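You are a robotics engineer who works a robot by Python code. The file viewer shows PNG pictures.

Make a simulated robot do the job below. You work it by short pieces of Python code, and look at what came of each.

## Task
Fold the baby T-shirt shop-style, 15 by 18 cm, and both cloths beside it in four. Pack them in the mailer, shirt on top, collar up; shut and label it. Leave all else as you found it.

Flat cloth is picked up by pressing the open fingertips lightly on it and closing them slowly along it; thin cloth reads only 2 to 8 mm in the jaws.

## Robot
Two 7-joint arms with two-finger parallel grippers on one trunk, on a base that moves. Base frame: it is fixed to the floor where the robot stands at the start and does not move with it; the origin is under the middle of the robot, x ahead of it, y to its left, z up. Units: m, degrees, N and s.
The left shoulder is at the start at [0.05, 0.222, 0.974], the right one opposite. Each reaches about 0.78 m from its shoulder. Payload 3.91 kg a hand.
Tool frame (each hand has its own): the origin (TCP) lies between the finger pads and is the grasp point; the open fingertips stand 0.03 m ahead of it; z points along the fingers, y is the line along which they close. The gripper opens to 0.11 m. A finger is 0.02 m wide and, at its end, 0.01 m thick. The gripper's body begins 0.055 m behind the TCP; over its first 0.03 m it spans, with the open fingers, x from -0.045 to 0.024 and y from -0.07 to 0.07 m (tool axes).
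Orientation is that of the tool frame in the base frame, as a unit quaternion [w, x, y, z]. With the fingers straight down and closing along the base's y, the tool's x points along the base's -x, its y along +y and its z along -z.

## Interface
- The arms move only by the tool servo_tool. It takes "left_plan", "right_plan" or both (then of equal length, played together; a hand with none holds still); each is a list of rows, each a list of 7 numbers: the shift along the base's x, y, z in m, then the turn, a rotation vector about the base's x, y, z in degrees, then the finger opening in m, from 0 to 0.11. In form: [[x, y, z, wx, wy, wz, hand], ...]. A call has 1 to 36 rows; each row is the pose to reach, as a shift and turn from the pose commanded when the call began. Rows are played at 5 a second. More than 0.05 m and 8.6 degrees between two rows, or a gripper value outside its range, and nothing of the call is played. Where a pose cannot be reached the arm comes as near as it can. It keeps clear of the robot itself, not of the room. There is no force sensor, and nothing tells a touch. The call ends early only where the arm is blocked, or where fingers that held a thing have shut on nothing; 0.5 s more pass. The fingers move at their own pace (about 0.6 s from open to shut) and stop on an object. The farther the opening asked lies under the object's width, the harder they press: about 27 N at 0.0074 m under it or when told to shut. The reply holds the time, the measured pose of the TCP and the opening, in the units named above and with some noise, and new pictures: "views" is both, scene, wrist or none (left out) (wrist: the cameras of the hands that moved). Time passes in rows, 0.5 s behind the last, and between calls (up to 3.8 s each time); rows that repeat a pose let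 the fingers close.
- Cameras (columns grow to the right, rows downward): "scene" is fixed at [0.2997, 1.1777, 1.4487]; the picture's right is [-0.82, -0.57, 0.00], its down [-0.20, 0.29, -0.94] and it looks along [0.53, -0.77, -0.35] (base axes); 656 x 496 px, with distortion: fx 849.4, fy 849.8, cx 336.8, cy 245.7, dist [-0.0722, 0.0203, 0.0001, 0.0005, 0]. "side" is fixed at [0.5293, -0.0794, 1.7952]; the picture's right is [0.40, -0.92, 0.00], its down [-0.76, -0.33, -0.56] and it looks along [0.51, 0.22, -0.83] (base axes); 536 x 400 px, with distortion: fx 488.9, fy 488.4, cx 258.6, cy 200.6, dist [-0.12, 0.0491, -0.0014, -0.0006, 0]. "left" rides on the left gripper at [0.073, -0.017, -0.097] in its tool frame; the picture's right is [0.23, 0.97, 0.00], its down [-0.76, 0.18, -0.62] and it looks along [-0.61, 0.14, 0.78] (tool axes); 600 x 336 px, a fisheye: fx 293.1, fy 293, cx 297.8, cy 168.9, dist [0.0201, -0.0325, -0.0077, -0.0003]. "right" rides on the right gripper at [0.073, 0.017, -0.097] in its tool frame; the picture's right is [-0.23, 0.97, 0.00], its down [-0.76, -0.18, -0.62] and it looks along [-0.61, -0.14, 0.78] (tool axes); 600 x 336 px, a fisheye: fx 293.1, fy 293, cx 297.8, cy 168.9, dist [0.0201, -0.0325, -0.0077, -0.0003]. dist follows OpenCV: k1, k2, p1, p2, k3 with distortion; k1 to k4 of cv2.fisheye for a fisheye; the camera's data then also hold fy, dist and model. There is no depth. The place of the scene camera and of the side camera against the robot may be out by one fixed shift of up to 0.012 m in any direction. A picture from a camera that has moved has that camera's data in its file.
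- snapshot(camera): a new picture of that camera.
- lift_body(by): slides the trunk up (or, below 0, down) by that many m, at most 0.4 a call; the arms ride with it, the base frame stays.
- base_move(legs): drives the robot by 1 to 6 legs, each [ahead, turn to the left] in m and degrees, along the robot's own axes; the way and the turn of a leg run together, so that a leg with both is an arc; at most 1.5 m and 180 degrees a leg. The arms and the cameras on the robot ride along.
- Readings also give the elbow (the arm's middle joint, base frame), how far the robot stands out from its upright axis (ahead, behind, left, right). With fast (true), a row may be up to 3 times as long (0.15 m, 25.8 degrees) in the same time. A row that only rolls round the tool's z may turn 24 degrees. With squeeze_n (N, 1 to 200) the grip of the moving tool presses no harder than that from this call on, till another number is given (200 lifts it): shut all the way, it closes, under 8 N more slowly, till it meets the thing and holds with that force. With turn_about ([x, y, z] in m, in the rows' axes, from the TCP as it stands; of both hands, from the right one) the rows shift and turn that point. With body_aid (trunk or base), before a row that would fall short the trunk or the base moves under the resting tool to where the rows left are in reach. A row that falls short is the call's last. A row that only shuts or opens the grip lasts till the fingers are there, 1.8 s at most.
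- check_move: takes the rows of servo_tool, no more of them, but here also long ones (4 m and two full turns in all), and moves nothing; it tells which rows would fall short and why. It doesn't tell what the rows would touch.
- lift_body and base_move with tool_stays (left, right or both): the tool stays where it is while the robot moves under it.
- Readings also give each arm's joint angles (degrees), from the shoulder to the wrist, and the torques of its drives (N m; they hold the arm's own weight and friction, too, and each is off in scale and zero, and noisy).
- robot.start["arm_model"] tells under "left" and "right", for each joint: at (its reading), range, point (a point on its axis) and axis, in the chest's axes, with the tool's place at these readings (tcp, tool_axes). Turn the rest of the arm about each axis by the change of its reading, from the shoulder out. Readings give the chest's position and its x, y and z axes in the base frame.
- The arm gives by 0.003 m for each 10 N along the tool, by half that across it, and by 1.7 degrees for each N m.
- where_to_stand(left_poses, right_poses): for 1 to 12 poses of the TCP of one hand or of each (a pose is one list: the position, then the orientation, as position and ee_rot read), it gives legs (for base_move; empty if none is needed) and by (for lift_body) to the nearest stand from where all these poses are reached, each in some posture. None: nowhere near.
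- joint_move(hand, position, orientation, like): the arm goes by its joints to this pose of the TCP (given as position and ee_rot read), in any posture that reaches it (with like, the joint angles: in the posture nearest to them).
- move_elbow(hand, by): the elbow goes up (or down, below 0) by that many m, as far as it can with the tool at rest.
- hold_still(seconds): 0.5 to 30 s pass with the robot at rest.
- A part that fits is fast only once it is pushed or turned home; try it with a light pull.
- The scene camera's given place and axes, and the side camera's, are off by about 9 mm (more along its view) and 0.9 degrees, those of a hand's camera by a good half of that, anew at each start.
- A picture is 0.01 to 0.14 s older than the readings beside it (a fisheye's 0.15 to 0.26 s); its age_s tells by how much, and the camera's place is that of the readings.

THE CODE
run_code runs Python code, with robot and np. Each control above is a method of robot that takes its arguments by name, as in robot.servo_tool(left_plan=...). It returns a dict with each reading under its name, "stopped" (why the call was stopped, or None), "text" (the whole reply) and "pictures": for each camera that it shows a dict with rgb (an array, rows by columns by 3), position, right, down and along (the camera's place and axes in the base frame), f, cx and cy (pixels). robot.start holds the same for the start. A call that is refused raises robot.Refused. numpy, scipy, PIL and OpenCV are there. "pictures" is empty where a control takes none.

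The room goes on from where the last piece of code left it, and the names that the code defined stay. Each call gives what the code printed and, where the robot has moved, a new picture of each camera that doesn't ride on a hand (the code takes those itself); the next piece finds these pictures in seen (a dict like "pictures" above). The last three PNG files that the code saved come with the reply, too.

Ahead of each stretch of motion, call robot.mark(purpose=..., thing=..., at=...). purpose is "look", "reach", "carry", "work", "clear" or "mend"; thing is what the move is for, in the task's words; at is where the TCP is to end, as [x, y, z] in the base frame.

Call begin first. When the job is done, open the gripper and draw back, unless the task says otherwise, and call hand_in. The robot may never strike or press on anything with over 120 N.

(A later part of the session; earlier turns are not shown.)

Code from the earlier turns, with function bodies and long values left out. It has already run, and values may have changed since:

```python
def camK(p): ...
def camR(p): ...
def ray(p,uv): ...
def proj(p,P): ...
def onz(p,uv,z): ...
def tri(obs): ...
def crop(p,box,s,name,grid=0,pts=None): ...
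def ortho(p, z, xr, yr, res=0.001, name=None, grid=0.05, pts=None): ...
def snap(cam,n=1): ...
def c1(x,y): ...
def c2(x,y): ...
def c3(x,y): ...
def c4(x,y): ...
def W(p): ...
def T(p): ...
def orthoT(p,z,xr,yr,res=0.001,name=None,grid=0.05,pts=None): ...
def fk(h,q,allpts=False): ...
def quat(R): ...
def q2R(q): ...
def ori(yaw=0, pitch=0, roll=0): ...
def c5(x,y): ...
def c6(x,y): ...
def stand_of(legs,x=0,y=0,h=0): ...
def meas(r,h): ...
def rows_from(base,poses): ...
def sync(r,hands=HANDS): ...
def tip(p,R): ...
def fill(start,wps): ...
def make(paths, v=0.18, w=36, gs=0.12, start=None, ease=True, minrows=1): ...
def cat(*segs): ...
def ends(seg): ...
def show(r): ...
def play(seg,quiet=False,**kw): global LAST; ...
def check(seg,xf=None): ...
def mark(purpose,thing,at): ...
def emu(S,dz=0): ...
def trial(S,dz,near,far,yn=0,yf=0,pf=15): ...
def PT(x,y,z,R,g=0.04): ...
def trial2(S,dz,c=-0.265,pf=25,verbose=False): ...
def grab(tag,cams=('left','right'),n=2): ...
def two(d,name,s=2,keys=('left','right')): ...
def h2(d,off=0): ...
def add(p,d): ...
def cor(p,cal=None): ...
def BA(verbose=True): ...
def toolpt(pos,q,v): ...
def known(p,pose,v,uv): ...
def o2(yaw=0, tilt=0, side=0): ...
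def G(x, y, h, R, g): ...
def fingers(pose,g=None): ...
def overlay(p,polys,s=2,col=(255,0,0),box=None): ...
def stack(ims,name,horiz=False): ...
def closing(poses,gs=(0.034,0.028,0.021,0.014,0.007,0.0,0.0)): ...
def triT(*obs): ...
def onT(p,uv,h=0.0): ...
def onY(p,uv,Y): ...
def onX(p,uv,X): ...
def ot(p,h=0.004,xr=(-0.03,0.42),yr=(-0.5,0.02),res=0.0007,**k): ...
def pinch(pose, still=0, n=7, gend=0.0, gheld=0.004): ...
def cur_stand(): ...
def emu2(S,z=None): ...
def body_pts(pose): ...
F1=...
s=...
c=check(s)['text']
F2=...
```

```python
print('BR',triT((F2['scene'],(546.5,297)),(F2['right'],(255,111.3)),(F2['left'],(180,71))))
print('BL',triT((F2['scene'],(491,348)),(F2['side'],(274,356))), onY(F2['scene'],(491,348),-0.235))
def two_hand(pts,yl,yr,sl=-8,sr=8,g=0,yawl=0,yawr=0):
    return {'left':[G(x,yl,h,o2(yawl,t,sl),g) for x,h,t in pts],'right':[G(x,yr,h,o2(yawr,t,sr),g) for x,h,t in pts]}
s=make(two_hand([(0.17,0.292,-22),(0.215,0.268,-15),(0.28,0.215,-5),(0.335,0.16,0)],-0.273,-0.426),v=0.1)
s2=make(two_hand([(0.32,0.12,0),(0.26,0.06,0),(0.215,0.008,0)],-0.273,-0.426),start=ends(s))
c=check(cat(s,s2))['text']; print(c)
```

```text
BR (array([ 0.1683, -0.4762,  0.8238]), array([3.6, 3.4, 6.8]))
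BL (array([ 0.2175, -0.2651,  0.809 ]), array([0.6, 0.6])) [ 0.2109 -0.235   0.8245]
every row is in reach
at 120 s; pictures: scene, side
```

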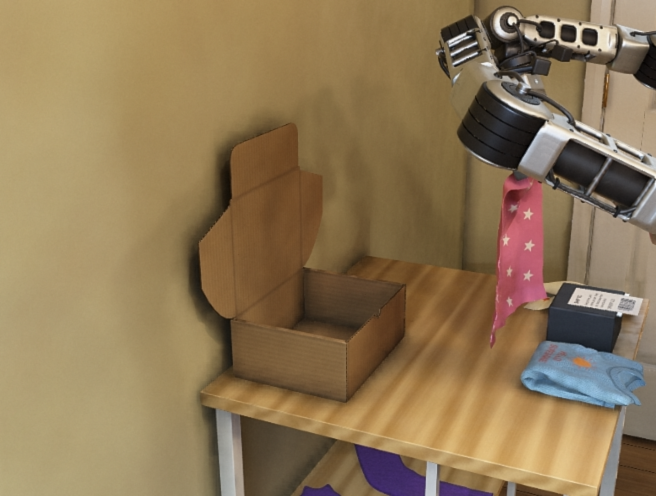

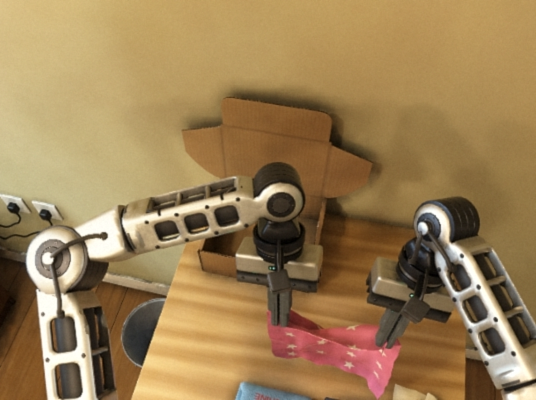

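```python
s=make(two_hand([(0.185,0.283,-22),(0.228,0.258,-15),(0.283,0.21,-8),(0.33,0.158,-5)],-0.273,-0.426),v=0.1)
c=check(s)['text']; print(c)
if c.startswith('every'):
    r=play(s)
    F3=grab('laypink',('left','right','scene','side'))
    two(F3,'a.png'); crop(F3['scene'],(390,220,590,380),6,'b.png',grid=20)
    stack([ot(F3[k],0.003,(0.14,0.42),(-0.54,-0.2),0.0006,grid=0.02) for k in ['left','right','side']],'c.png',True)
```

```text
every row is in reach
left tcp [ 0.3329 -0.2689  0.9681] tip [ 0.3302 -0.2731  0.9385] err mm [ 0.3 -0.1 -0.7] 0.1deg grip 0.0026 q [107.6, 39.6, -109.1, 82.7, 113.2, -80.3, 56.5] tau [10.6, -1.04, 3.12, -1.4, 0.28, 0.08, -0.05]
right tcp [ 0.3324 -0.4304  0.9689] tip [ 0.3297 -0.4263  0.9393] err mm [-0.2 -0.2  0.1] 0.2deg grip 0.0026 q [97.3, -16.9, -106.4, 16.7, -61.4, 94.3, -164.9] tau [9.2, 1.43, 0.12, -0.97, -0.1, 0.17, -0.13]
t 122.8 stopped None chest [-0.2093 -0.2994  1.1122]
at 123 s; pictures: scene, side, a.png, b.png, c.png
```

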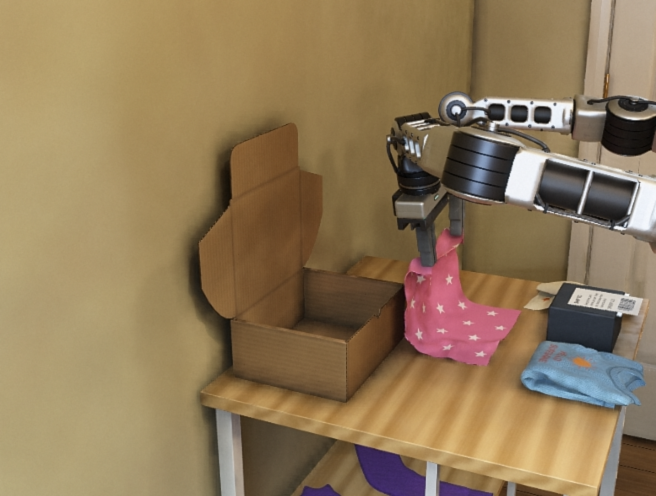

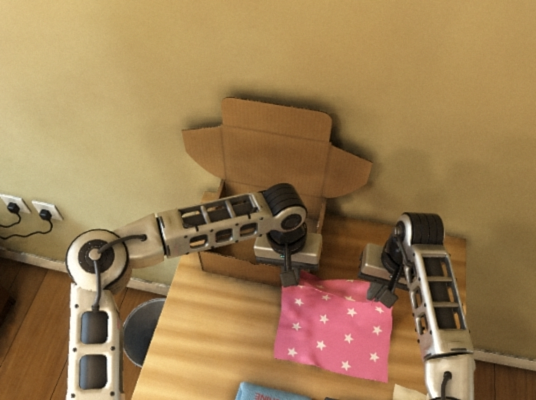

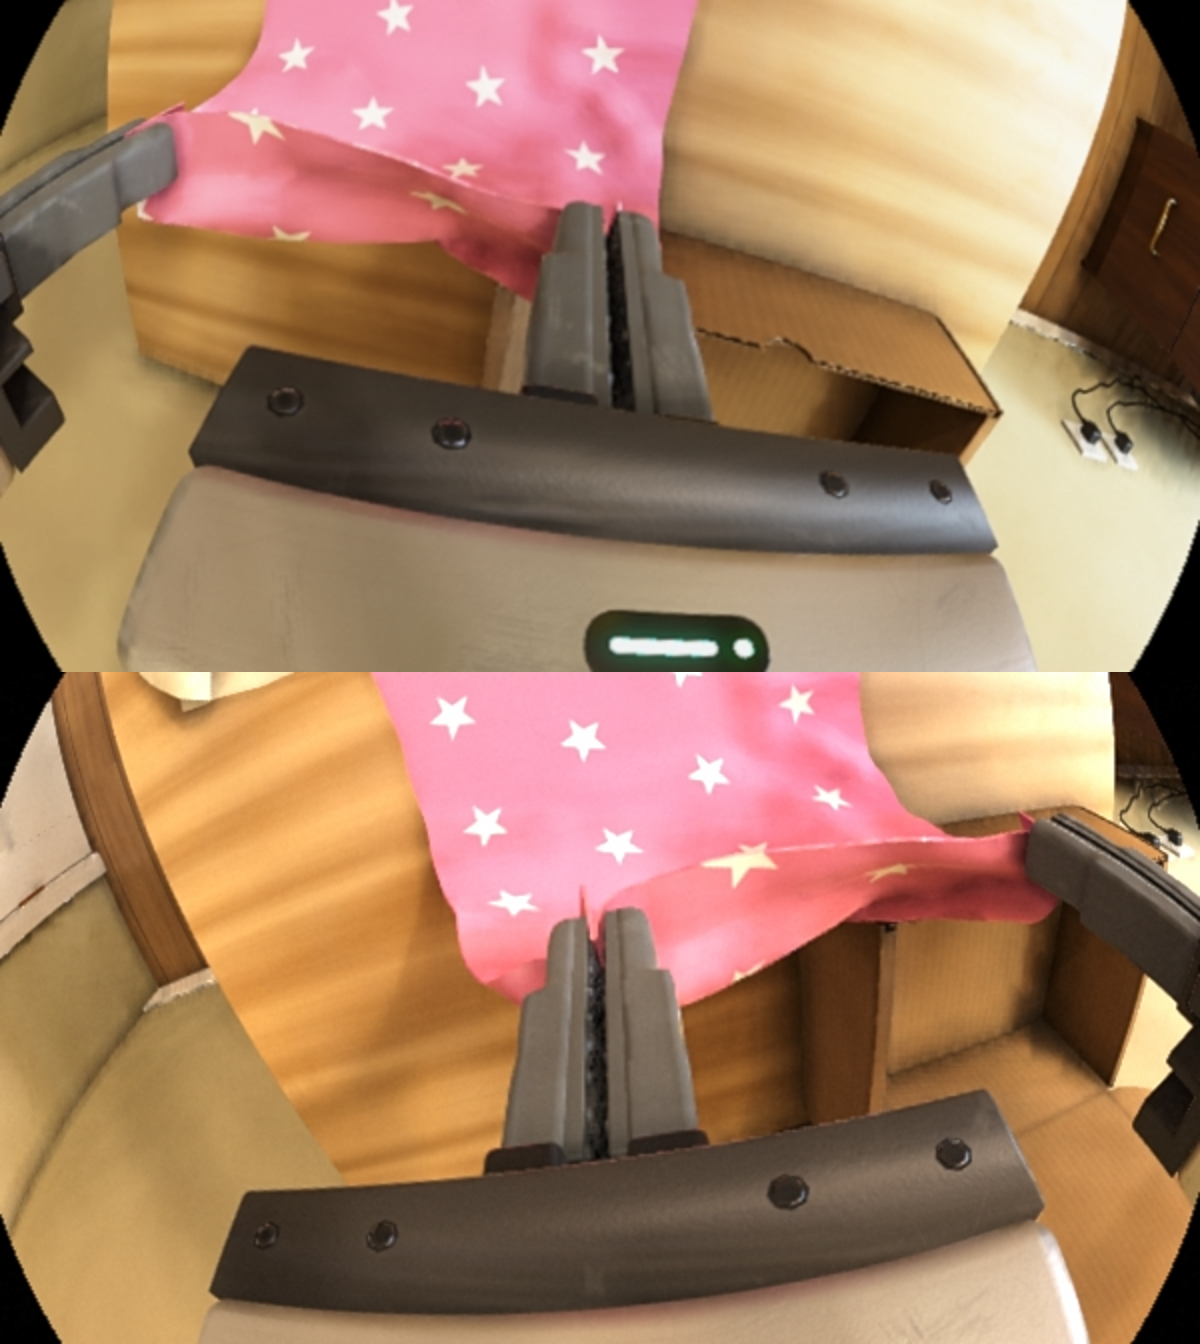

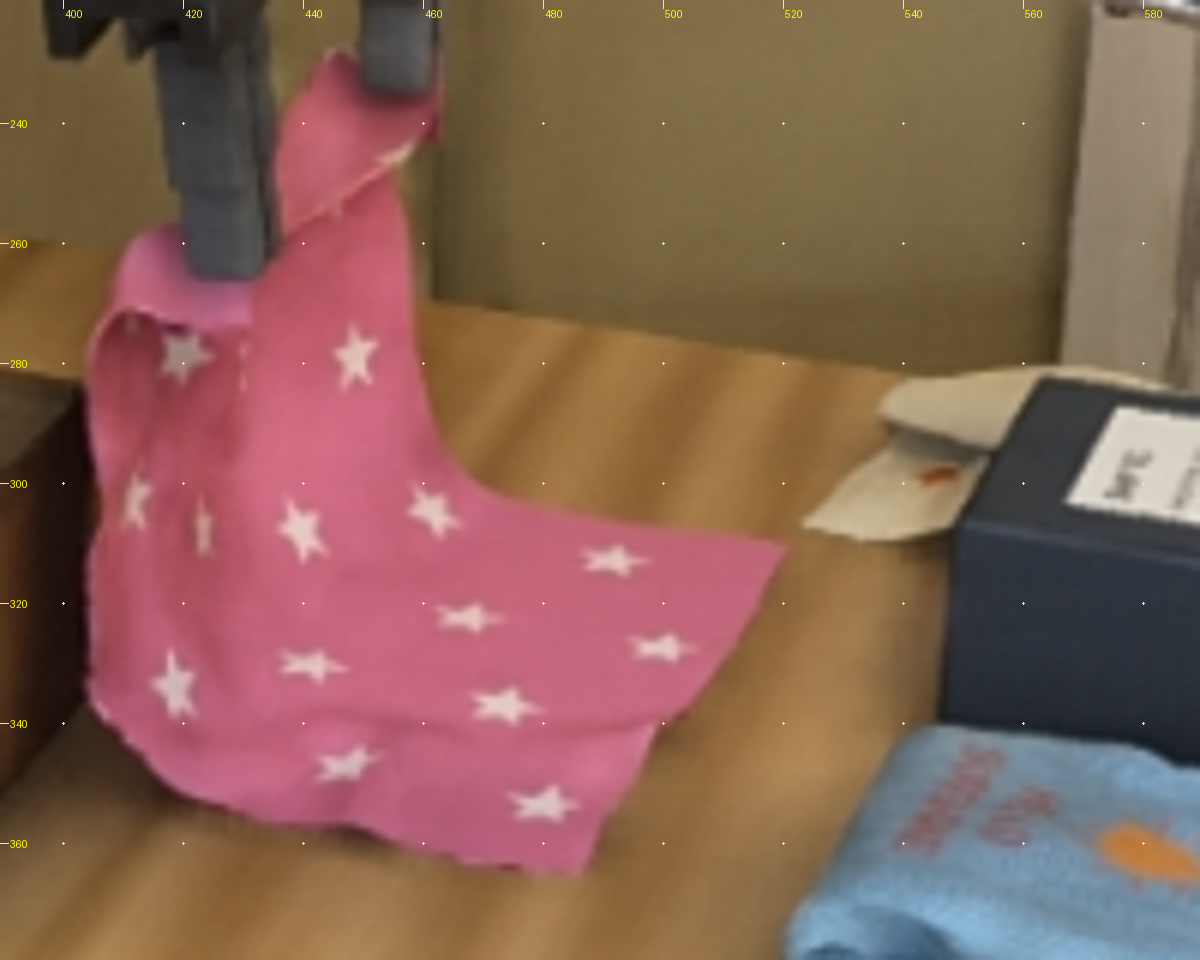

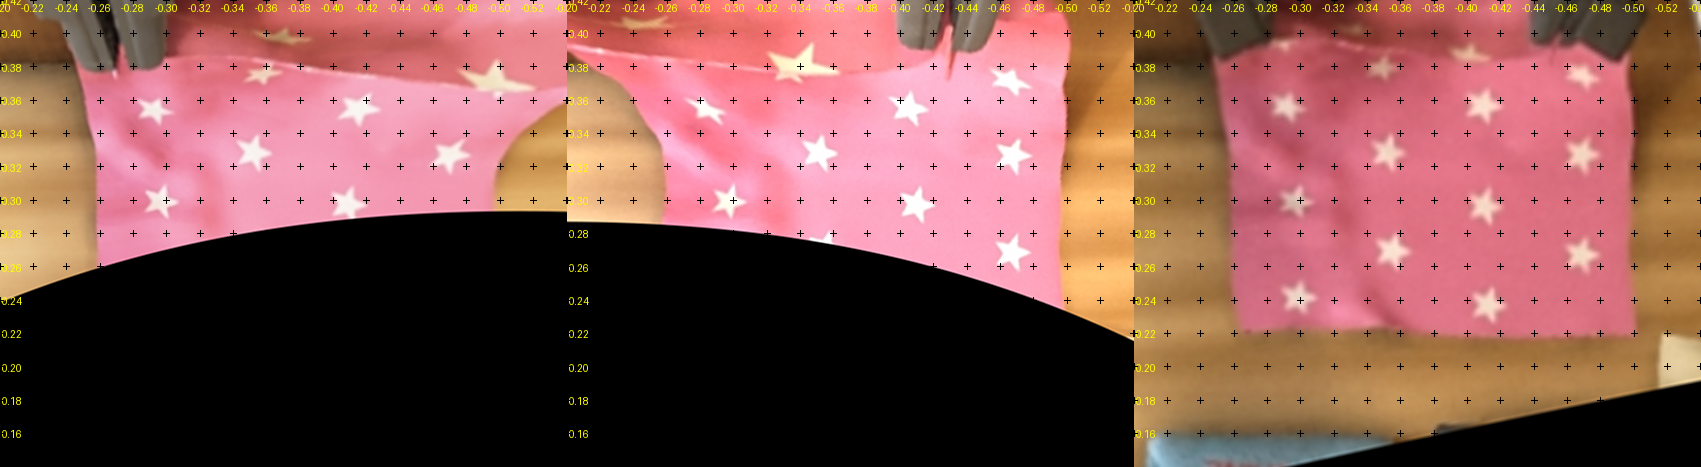

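```python
s=make({'left':[G(0.308,-0.287,0.123,o2(0,-3,-7),0),G(0.263,-0.297,0.078,o2(0,0,-5),0),G(0.236,-0.299,0.03,o2(0,0,-2),0),G(0.231,-0.299,0.008,o2(0,0,0),0)],
        'right':[G(0.308,-0.44,0.123,o2(0,-3,7),0),G(0.263,-0.451,0.078,o2(0,0,5),0),G(0.236,-0.454,0.03,o2(0,0,2),0),G(0.231,-0.454,0.0075,o2(0,0,0),0)]},v=0.09)
c=check(s)['text']; print(c)
if c.startswith('every'):
    r=play(s)
    F4=grab('foldpink',('left','right','scene','side'))
    two(F4,'a.png'); crop(F4['scene'],(390,260,590,380),6,'b.png',grid=20)
    stack([ot(F4[k],0.004,(0.14,0.42),(-0.54,-0.2),0.0006,grid=0.02) for k in ['left','right','side']],'c.png',True)
```

```text
every row is in reach
left tcp [ 0.2306 -0.299   0.817 ] tip [ 0.2305 -0.299   0.787 ] err mm [-0.4  0.  -0. ] 0.3deg grip 0.0026 q [98.6, 32.3, -121.8, 103.7, 91.2, -62.0, 87.1] tau [9.15, -0.42, 3.06, -0.4, 0.27, -0.05, -0.19]
right tcp [ 0.2305 -0.4546  0.8157] tip [ 0.2305 -0.4546  0.7857] err mm [-0.5 -0.6 -0.8] 0.2deg grip 0.0026 q [96.7, 6.5, -121.3, 78.6, -76.0, 61.8, -131.1] tau [8.71, 1.57, 2.53, -0.5, -0.15, 0.14, -0.08]
t 125.7 stopped None chest [-0.209  -0.2994  1.1133]
at 126 s; pictures: scene, side, a.png, b.png, c.png
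```

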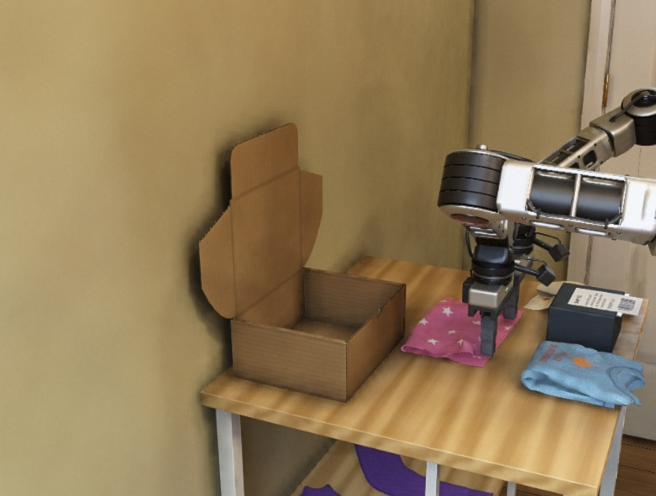

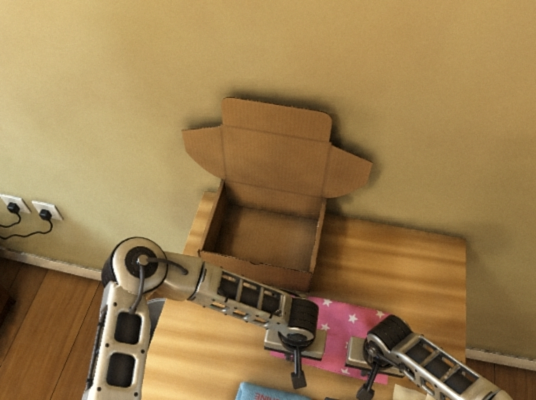

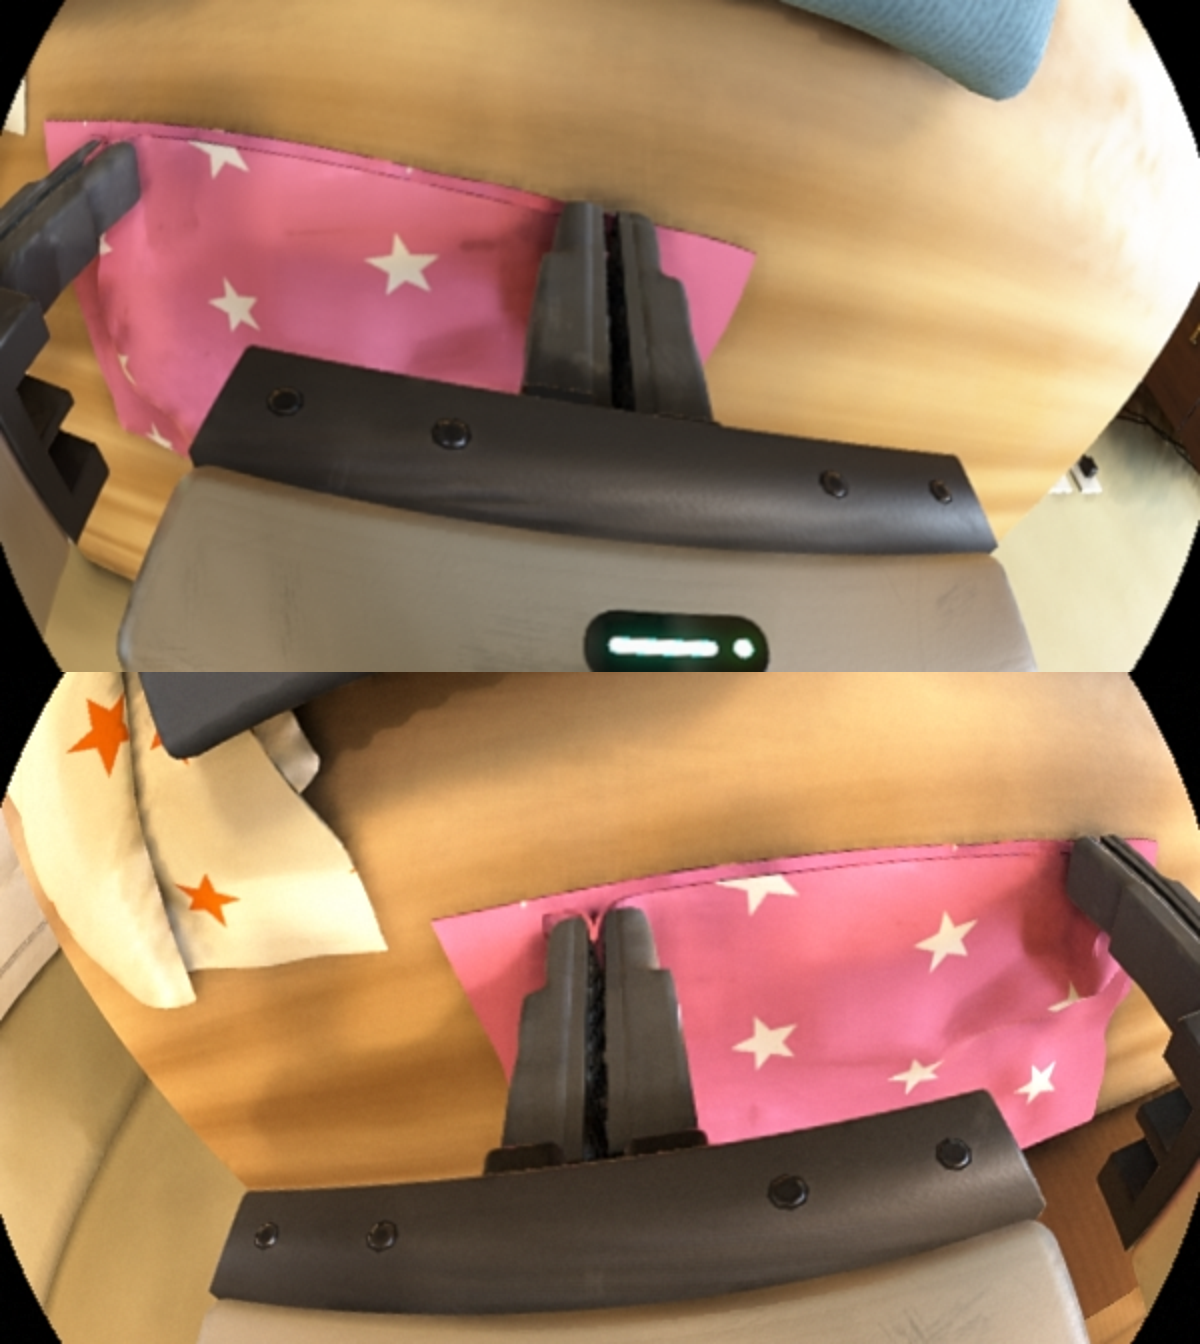

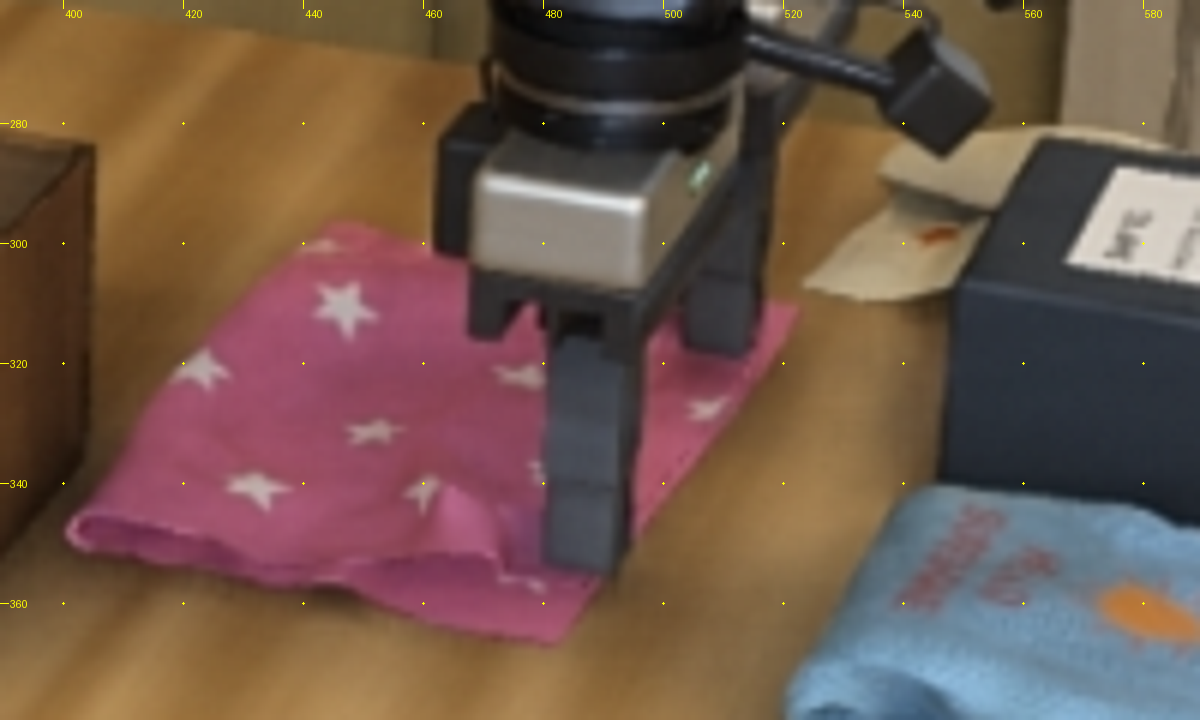

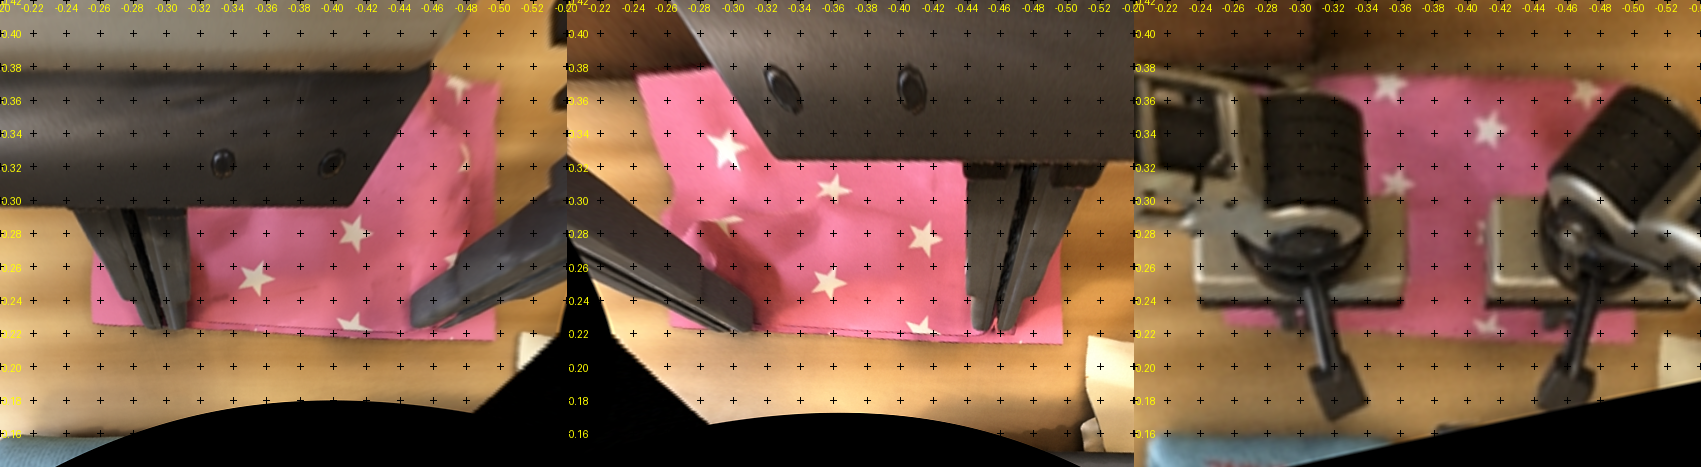

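```python
R0=o2(0)
mark('clear','pink cloth',G(0.25,-0.3,0.06,R0,0.04)[0])
s=make({'left':[G(0.231,-0.297,0.005,R0,0.006),G(0.231,-0.277,0.0047,R0,0.046),G(0.233,-0.275,0.03,R0,0.046),G(0.25,-0.31,0.065,R0,0.04)],
        'right':[G(0.229,-0.456,0.0045,R0,0.006),G(0.229,-0.477,0.004,R0,0.048),G(0.227,-0.481,0.03,R0,0.048),G(0.19,-0.535,0.115,o2(-10),0.04)]},v=[0.03,0.03,0.08,0.14],gs=0.045)
c=check(s)['text']; print(c)
if c.startswith('every'):
    r=play(s)
    F5=grab('relpink',('left','right','scene','side'))
    two(F5,'a.png'); crop(F5['scene'],(390,260,590,380),6,'b.png',grid=20)
    stack([ot(F5[k],0.004,(0.14,0.42),(-0.54,-0.2),0.0006,grid=0.02) for k in ['left','right','scene']],'c.png',True)
```

```text
every row is in reach
left tcp [ 0.2497 -0.3103  0.8743] tip [ 0.2495 -0.3102  0.8443] err mm [-0.3 -0.3  0.3] 0.3deg grip 0.0403 q [104.1, 32.0, -117.6, 100.9, 98.9, -68.6, 82.3] tau [8.92, -1.2, 3.1, -1.42, 0.25, -0.01, -0.05]
right tcp [ 0.1896 -0.5348  0.9244] tip [ 0.1898 -0.5349  0.8944] err mm [-0.4  0.2  0.4] 0.3deg grip 0.041 q [112.9, 25.1, -120.0, 96.8, -70.8, 68.9, -125.4] tau [7.33, 0.56, 3.21, -0.81, -0.17, 0.16, -0.05]
t 128.6 stopped None chest [-0.209  -0.2993  1.1124]
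at 129 s; pictures: scene, side, a.png, b.png, c.png
```

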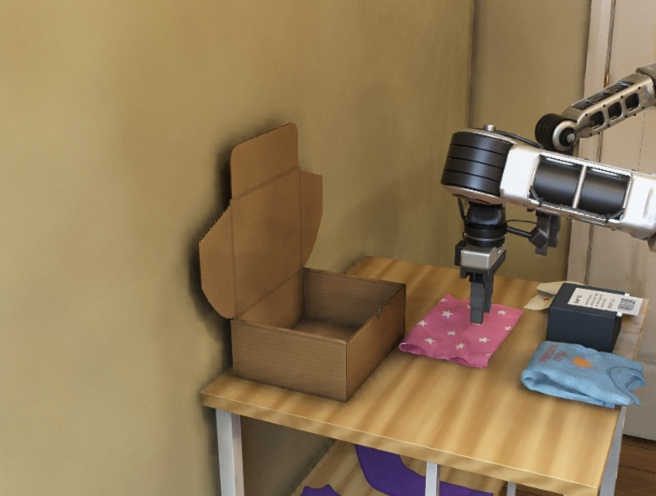

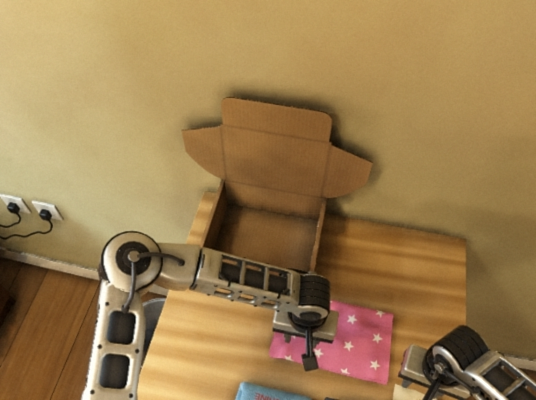

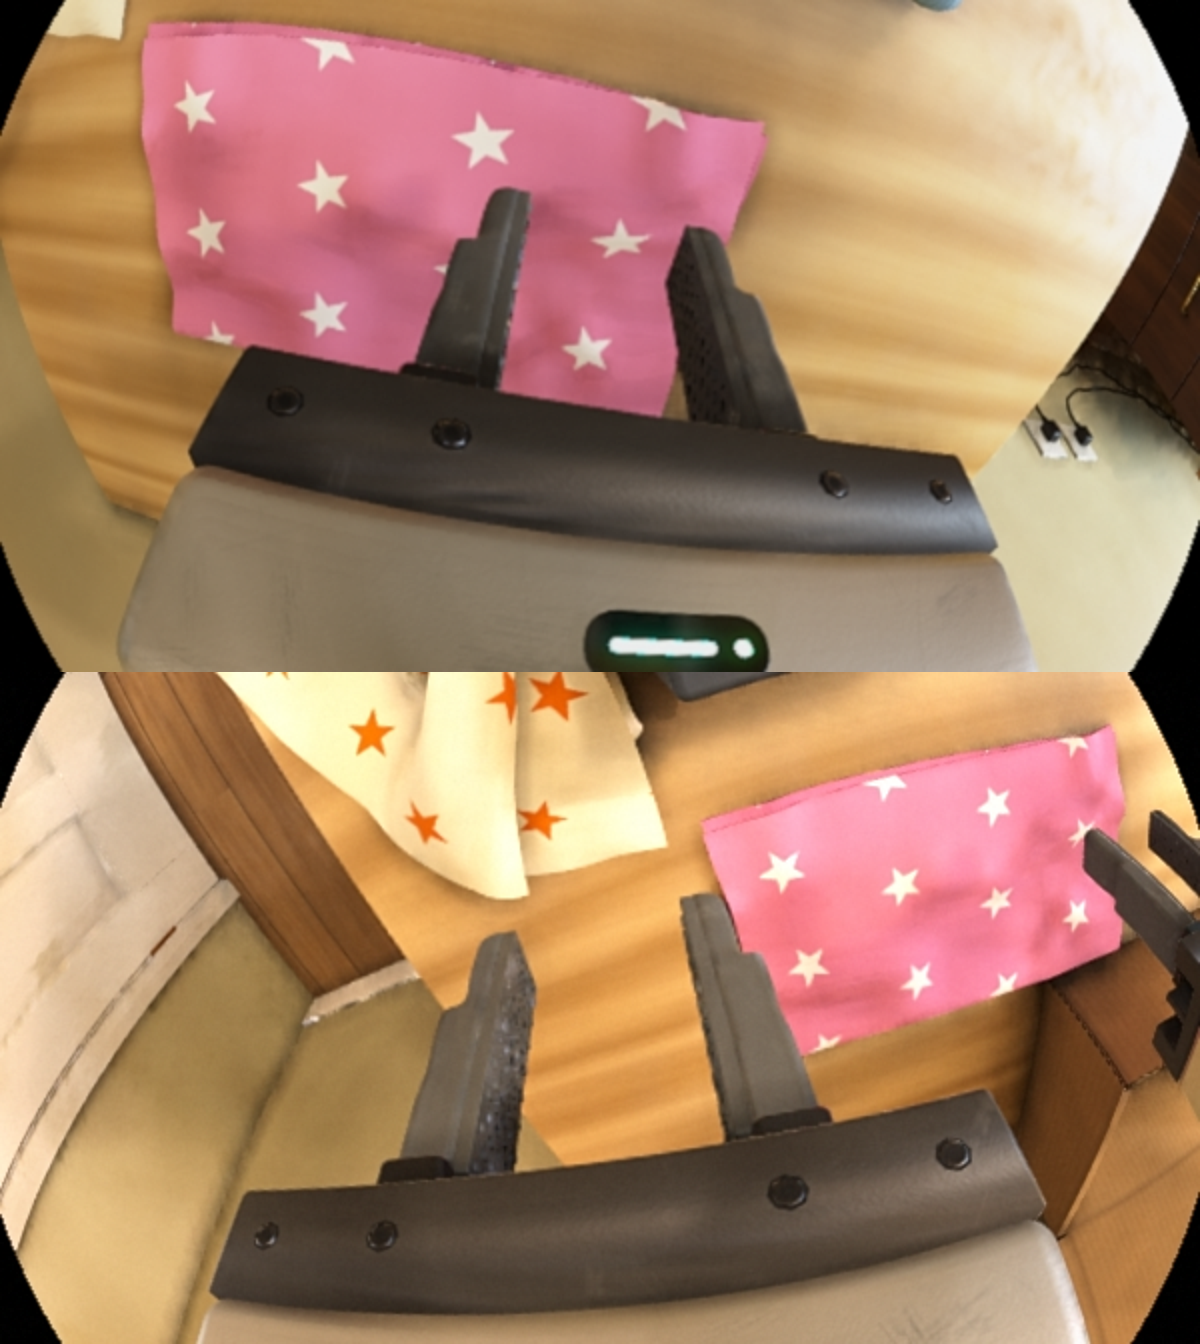

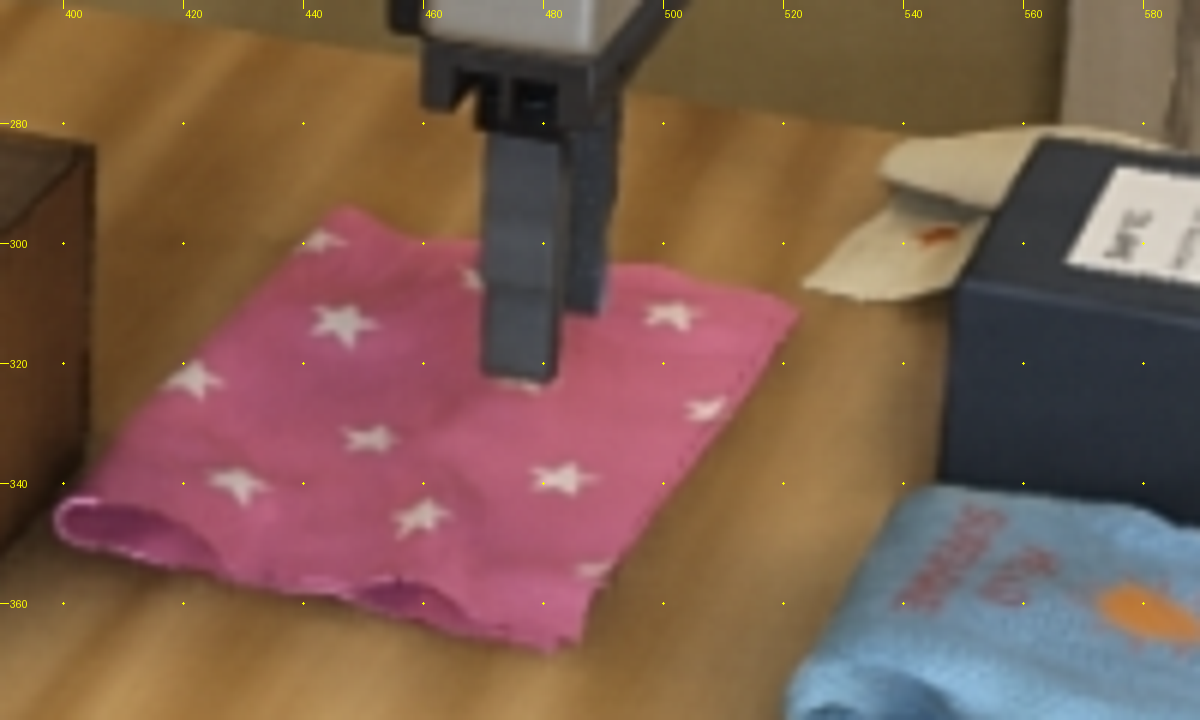

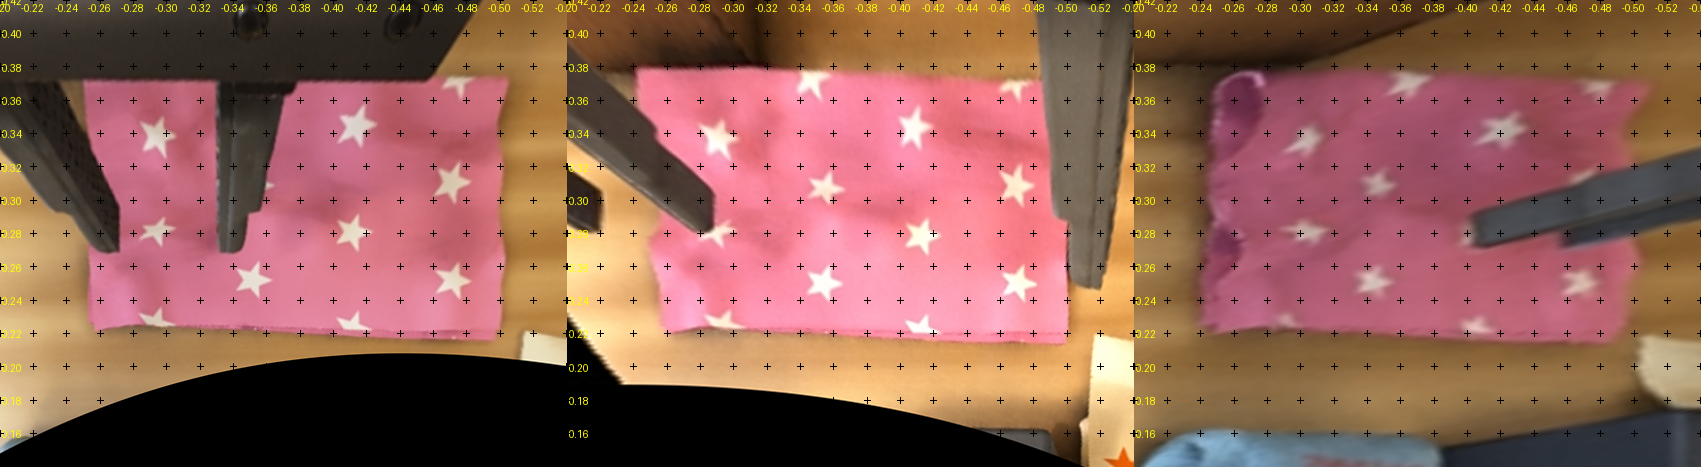

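```python
ga=G(0.288,-0.469,0.003,R0,0.036)
mark('reach','pink cloth',ga[0])
s=make({'left':[G(0.275,-0.41,0.06,R0,0.038),G(0.288,-0.465,0.028,R0,0.036),ga],'right':[G(0.11,-0.585,0.135,o2(-15),0.04),G(0.075,-0.60,0.135,o2(-18),0.04),G(0.07,-0.60,0.135,o2(-18),0.04)]},v=[0.15,0.12,0.06])
c=check(s)['text']; print(c)
if c.startswith('every'):
    r=play(s)
    mark('work','pink cloth',G(0.288,-0.3,0.01,R0,0)[0])
    r=play({'left':pinch(ga,1,9,gheld=0.005)})
    F6=grab('pinchpink4',('left','right','scene'))
    two(F6,'a.png'); crop(F6['scene'],(390,260,590,380),6,'b.png',grid=20)
```

```text
every row is in reach
left tcp [ 0.2879 -0.4694  0.8136] tip [ 0.2878 -0.4696  0.7836] err mm [-0.1 -0.4  1.6] 0.5deg grip 0.0362 q [88.4, -0.6, -113.2, 54.8, 102.7, -69.8, 71.5] tau [9.81, -0.6, 1.4, -0.81, 0.14, -0.08, -0.07]
right tcp [ 0.0694 -0.5996  0.944 ] tip [ 0.0696 -0.5995  0.914 ] err mm [-0.6  0.4 -0. ] 0.4deg grip 0.041 q [124.5, 50.5, -125.6, 124.3, -76.3, 71.9, -115.3] tau [5.05, -0.96, 2.74, -0.76, -0.21, 0.1, -0.02]
t 131.3 stopped None chest [-0.2094 -0.2992  1.1127]
left tcp [ 0.2879 -0.4551  0.8137] tip [ 0.288  -0.4553  0.7837] err mm [-0.1 -1.6  1.7] 0.4deg grip 0.0024 q [89.1, 2.5, -113.4, 59.2, 101.8, -69.2, 72.7] tau [9.34, -0.09, 1.14, -0.86, 0.13, -0.19, -0.06]
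right tcp [ 0.0695 -0.5996  0.944 ] tip [ 0.0697 -0.5995  0.914 ] err mm [-0.5  0.4 -0. ] 0.4deg grip 0.041 q [124.5, 50.5, -125.5, 124.3, -76.3, 71.9, -115.3] tau [5.1, -0.97, 2.78, -0.14, -0.15, 0.04, -0.02]
t 133.5 stopped None chest [-0.2094 -0.2993  1.1127]
at 134 s; pictures: scene, side, a.png, b.png
```

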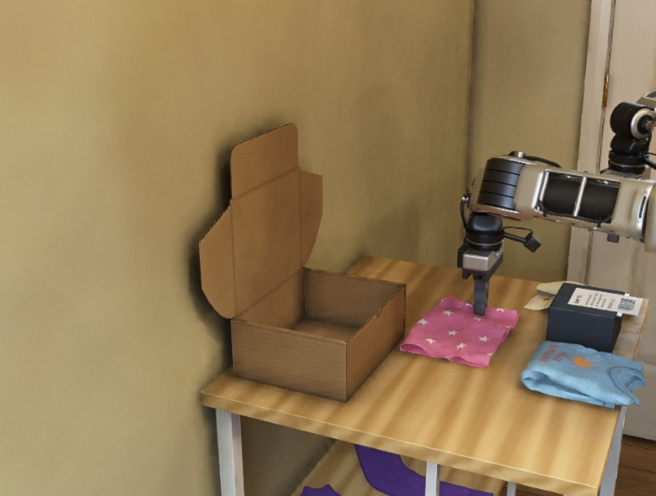

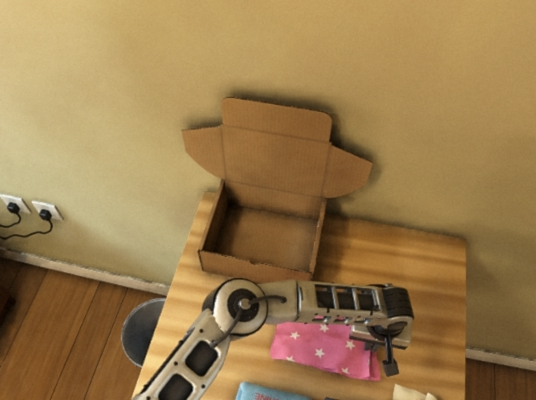

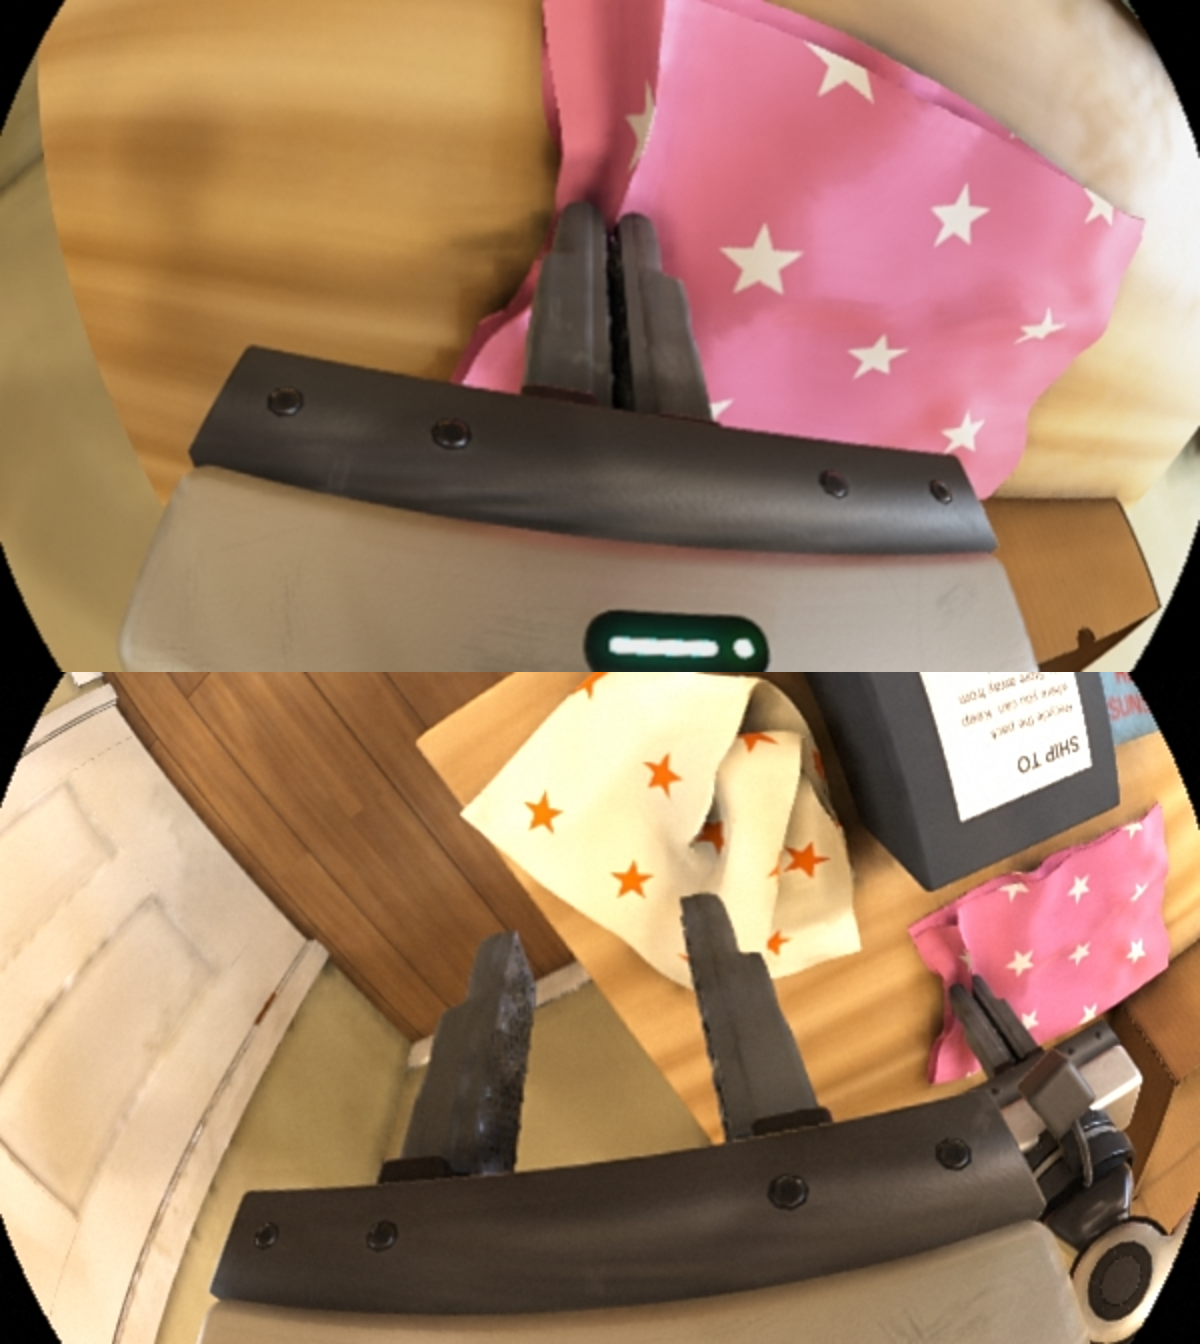

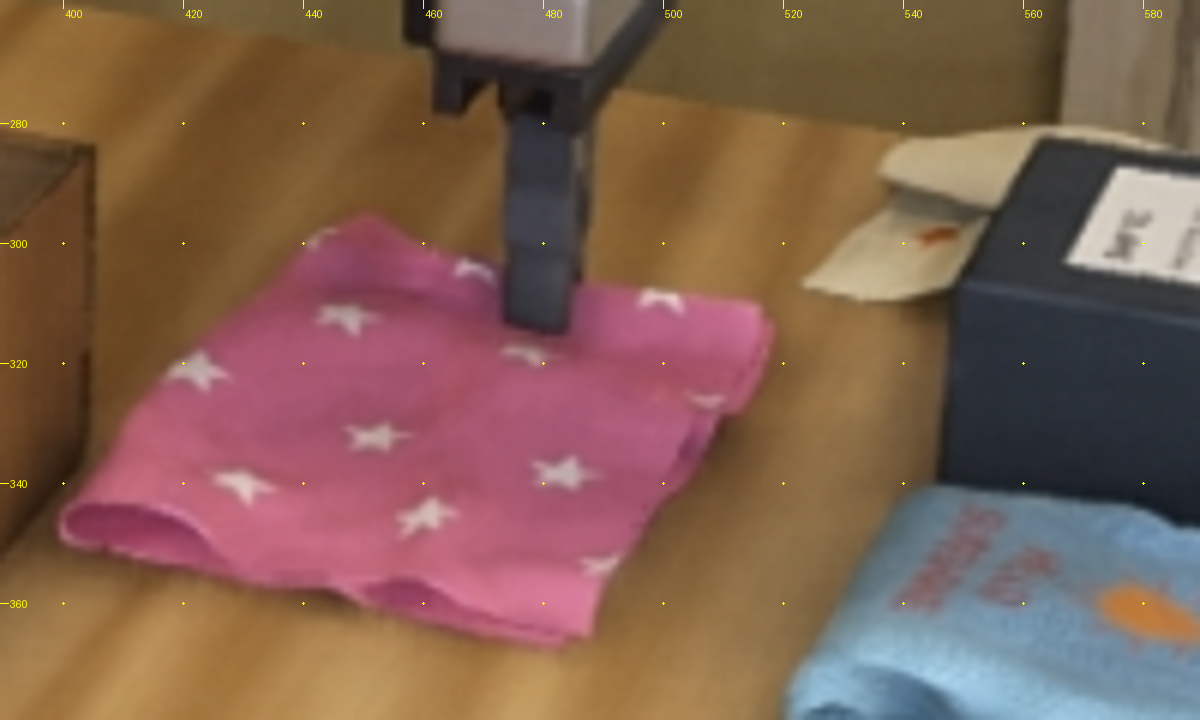

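```python
F6b=grab('pinchpink4b',('right','side','left'),n=4)
stack([overlay(F6b['right'],[],8,box=(440,55,600,215))],'a.png')
stack([overlay(F6b['side'],[],9,box=(260,310,400,400))],'b.png')
stack([overlay(F6b['left'],[],4,box=(200,0,600,200))],'c.png')
```

```text
at 134 s; pictures: a.png, b.png, c.png
```

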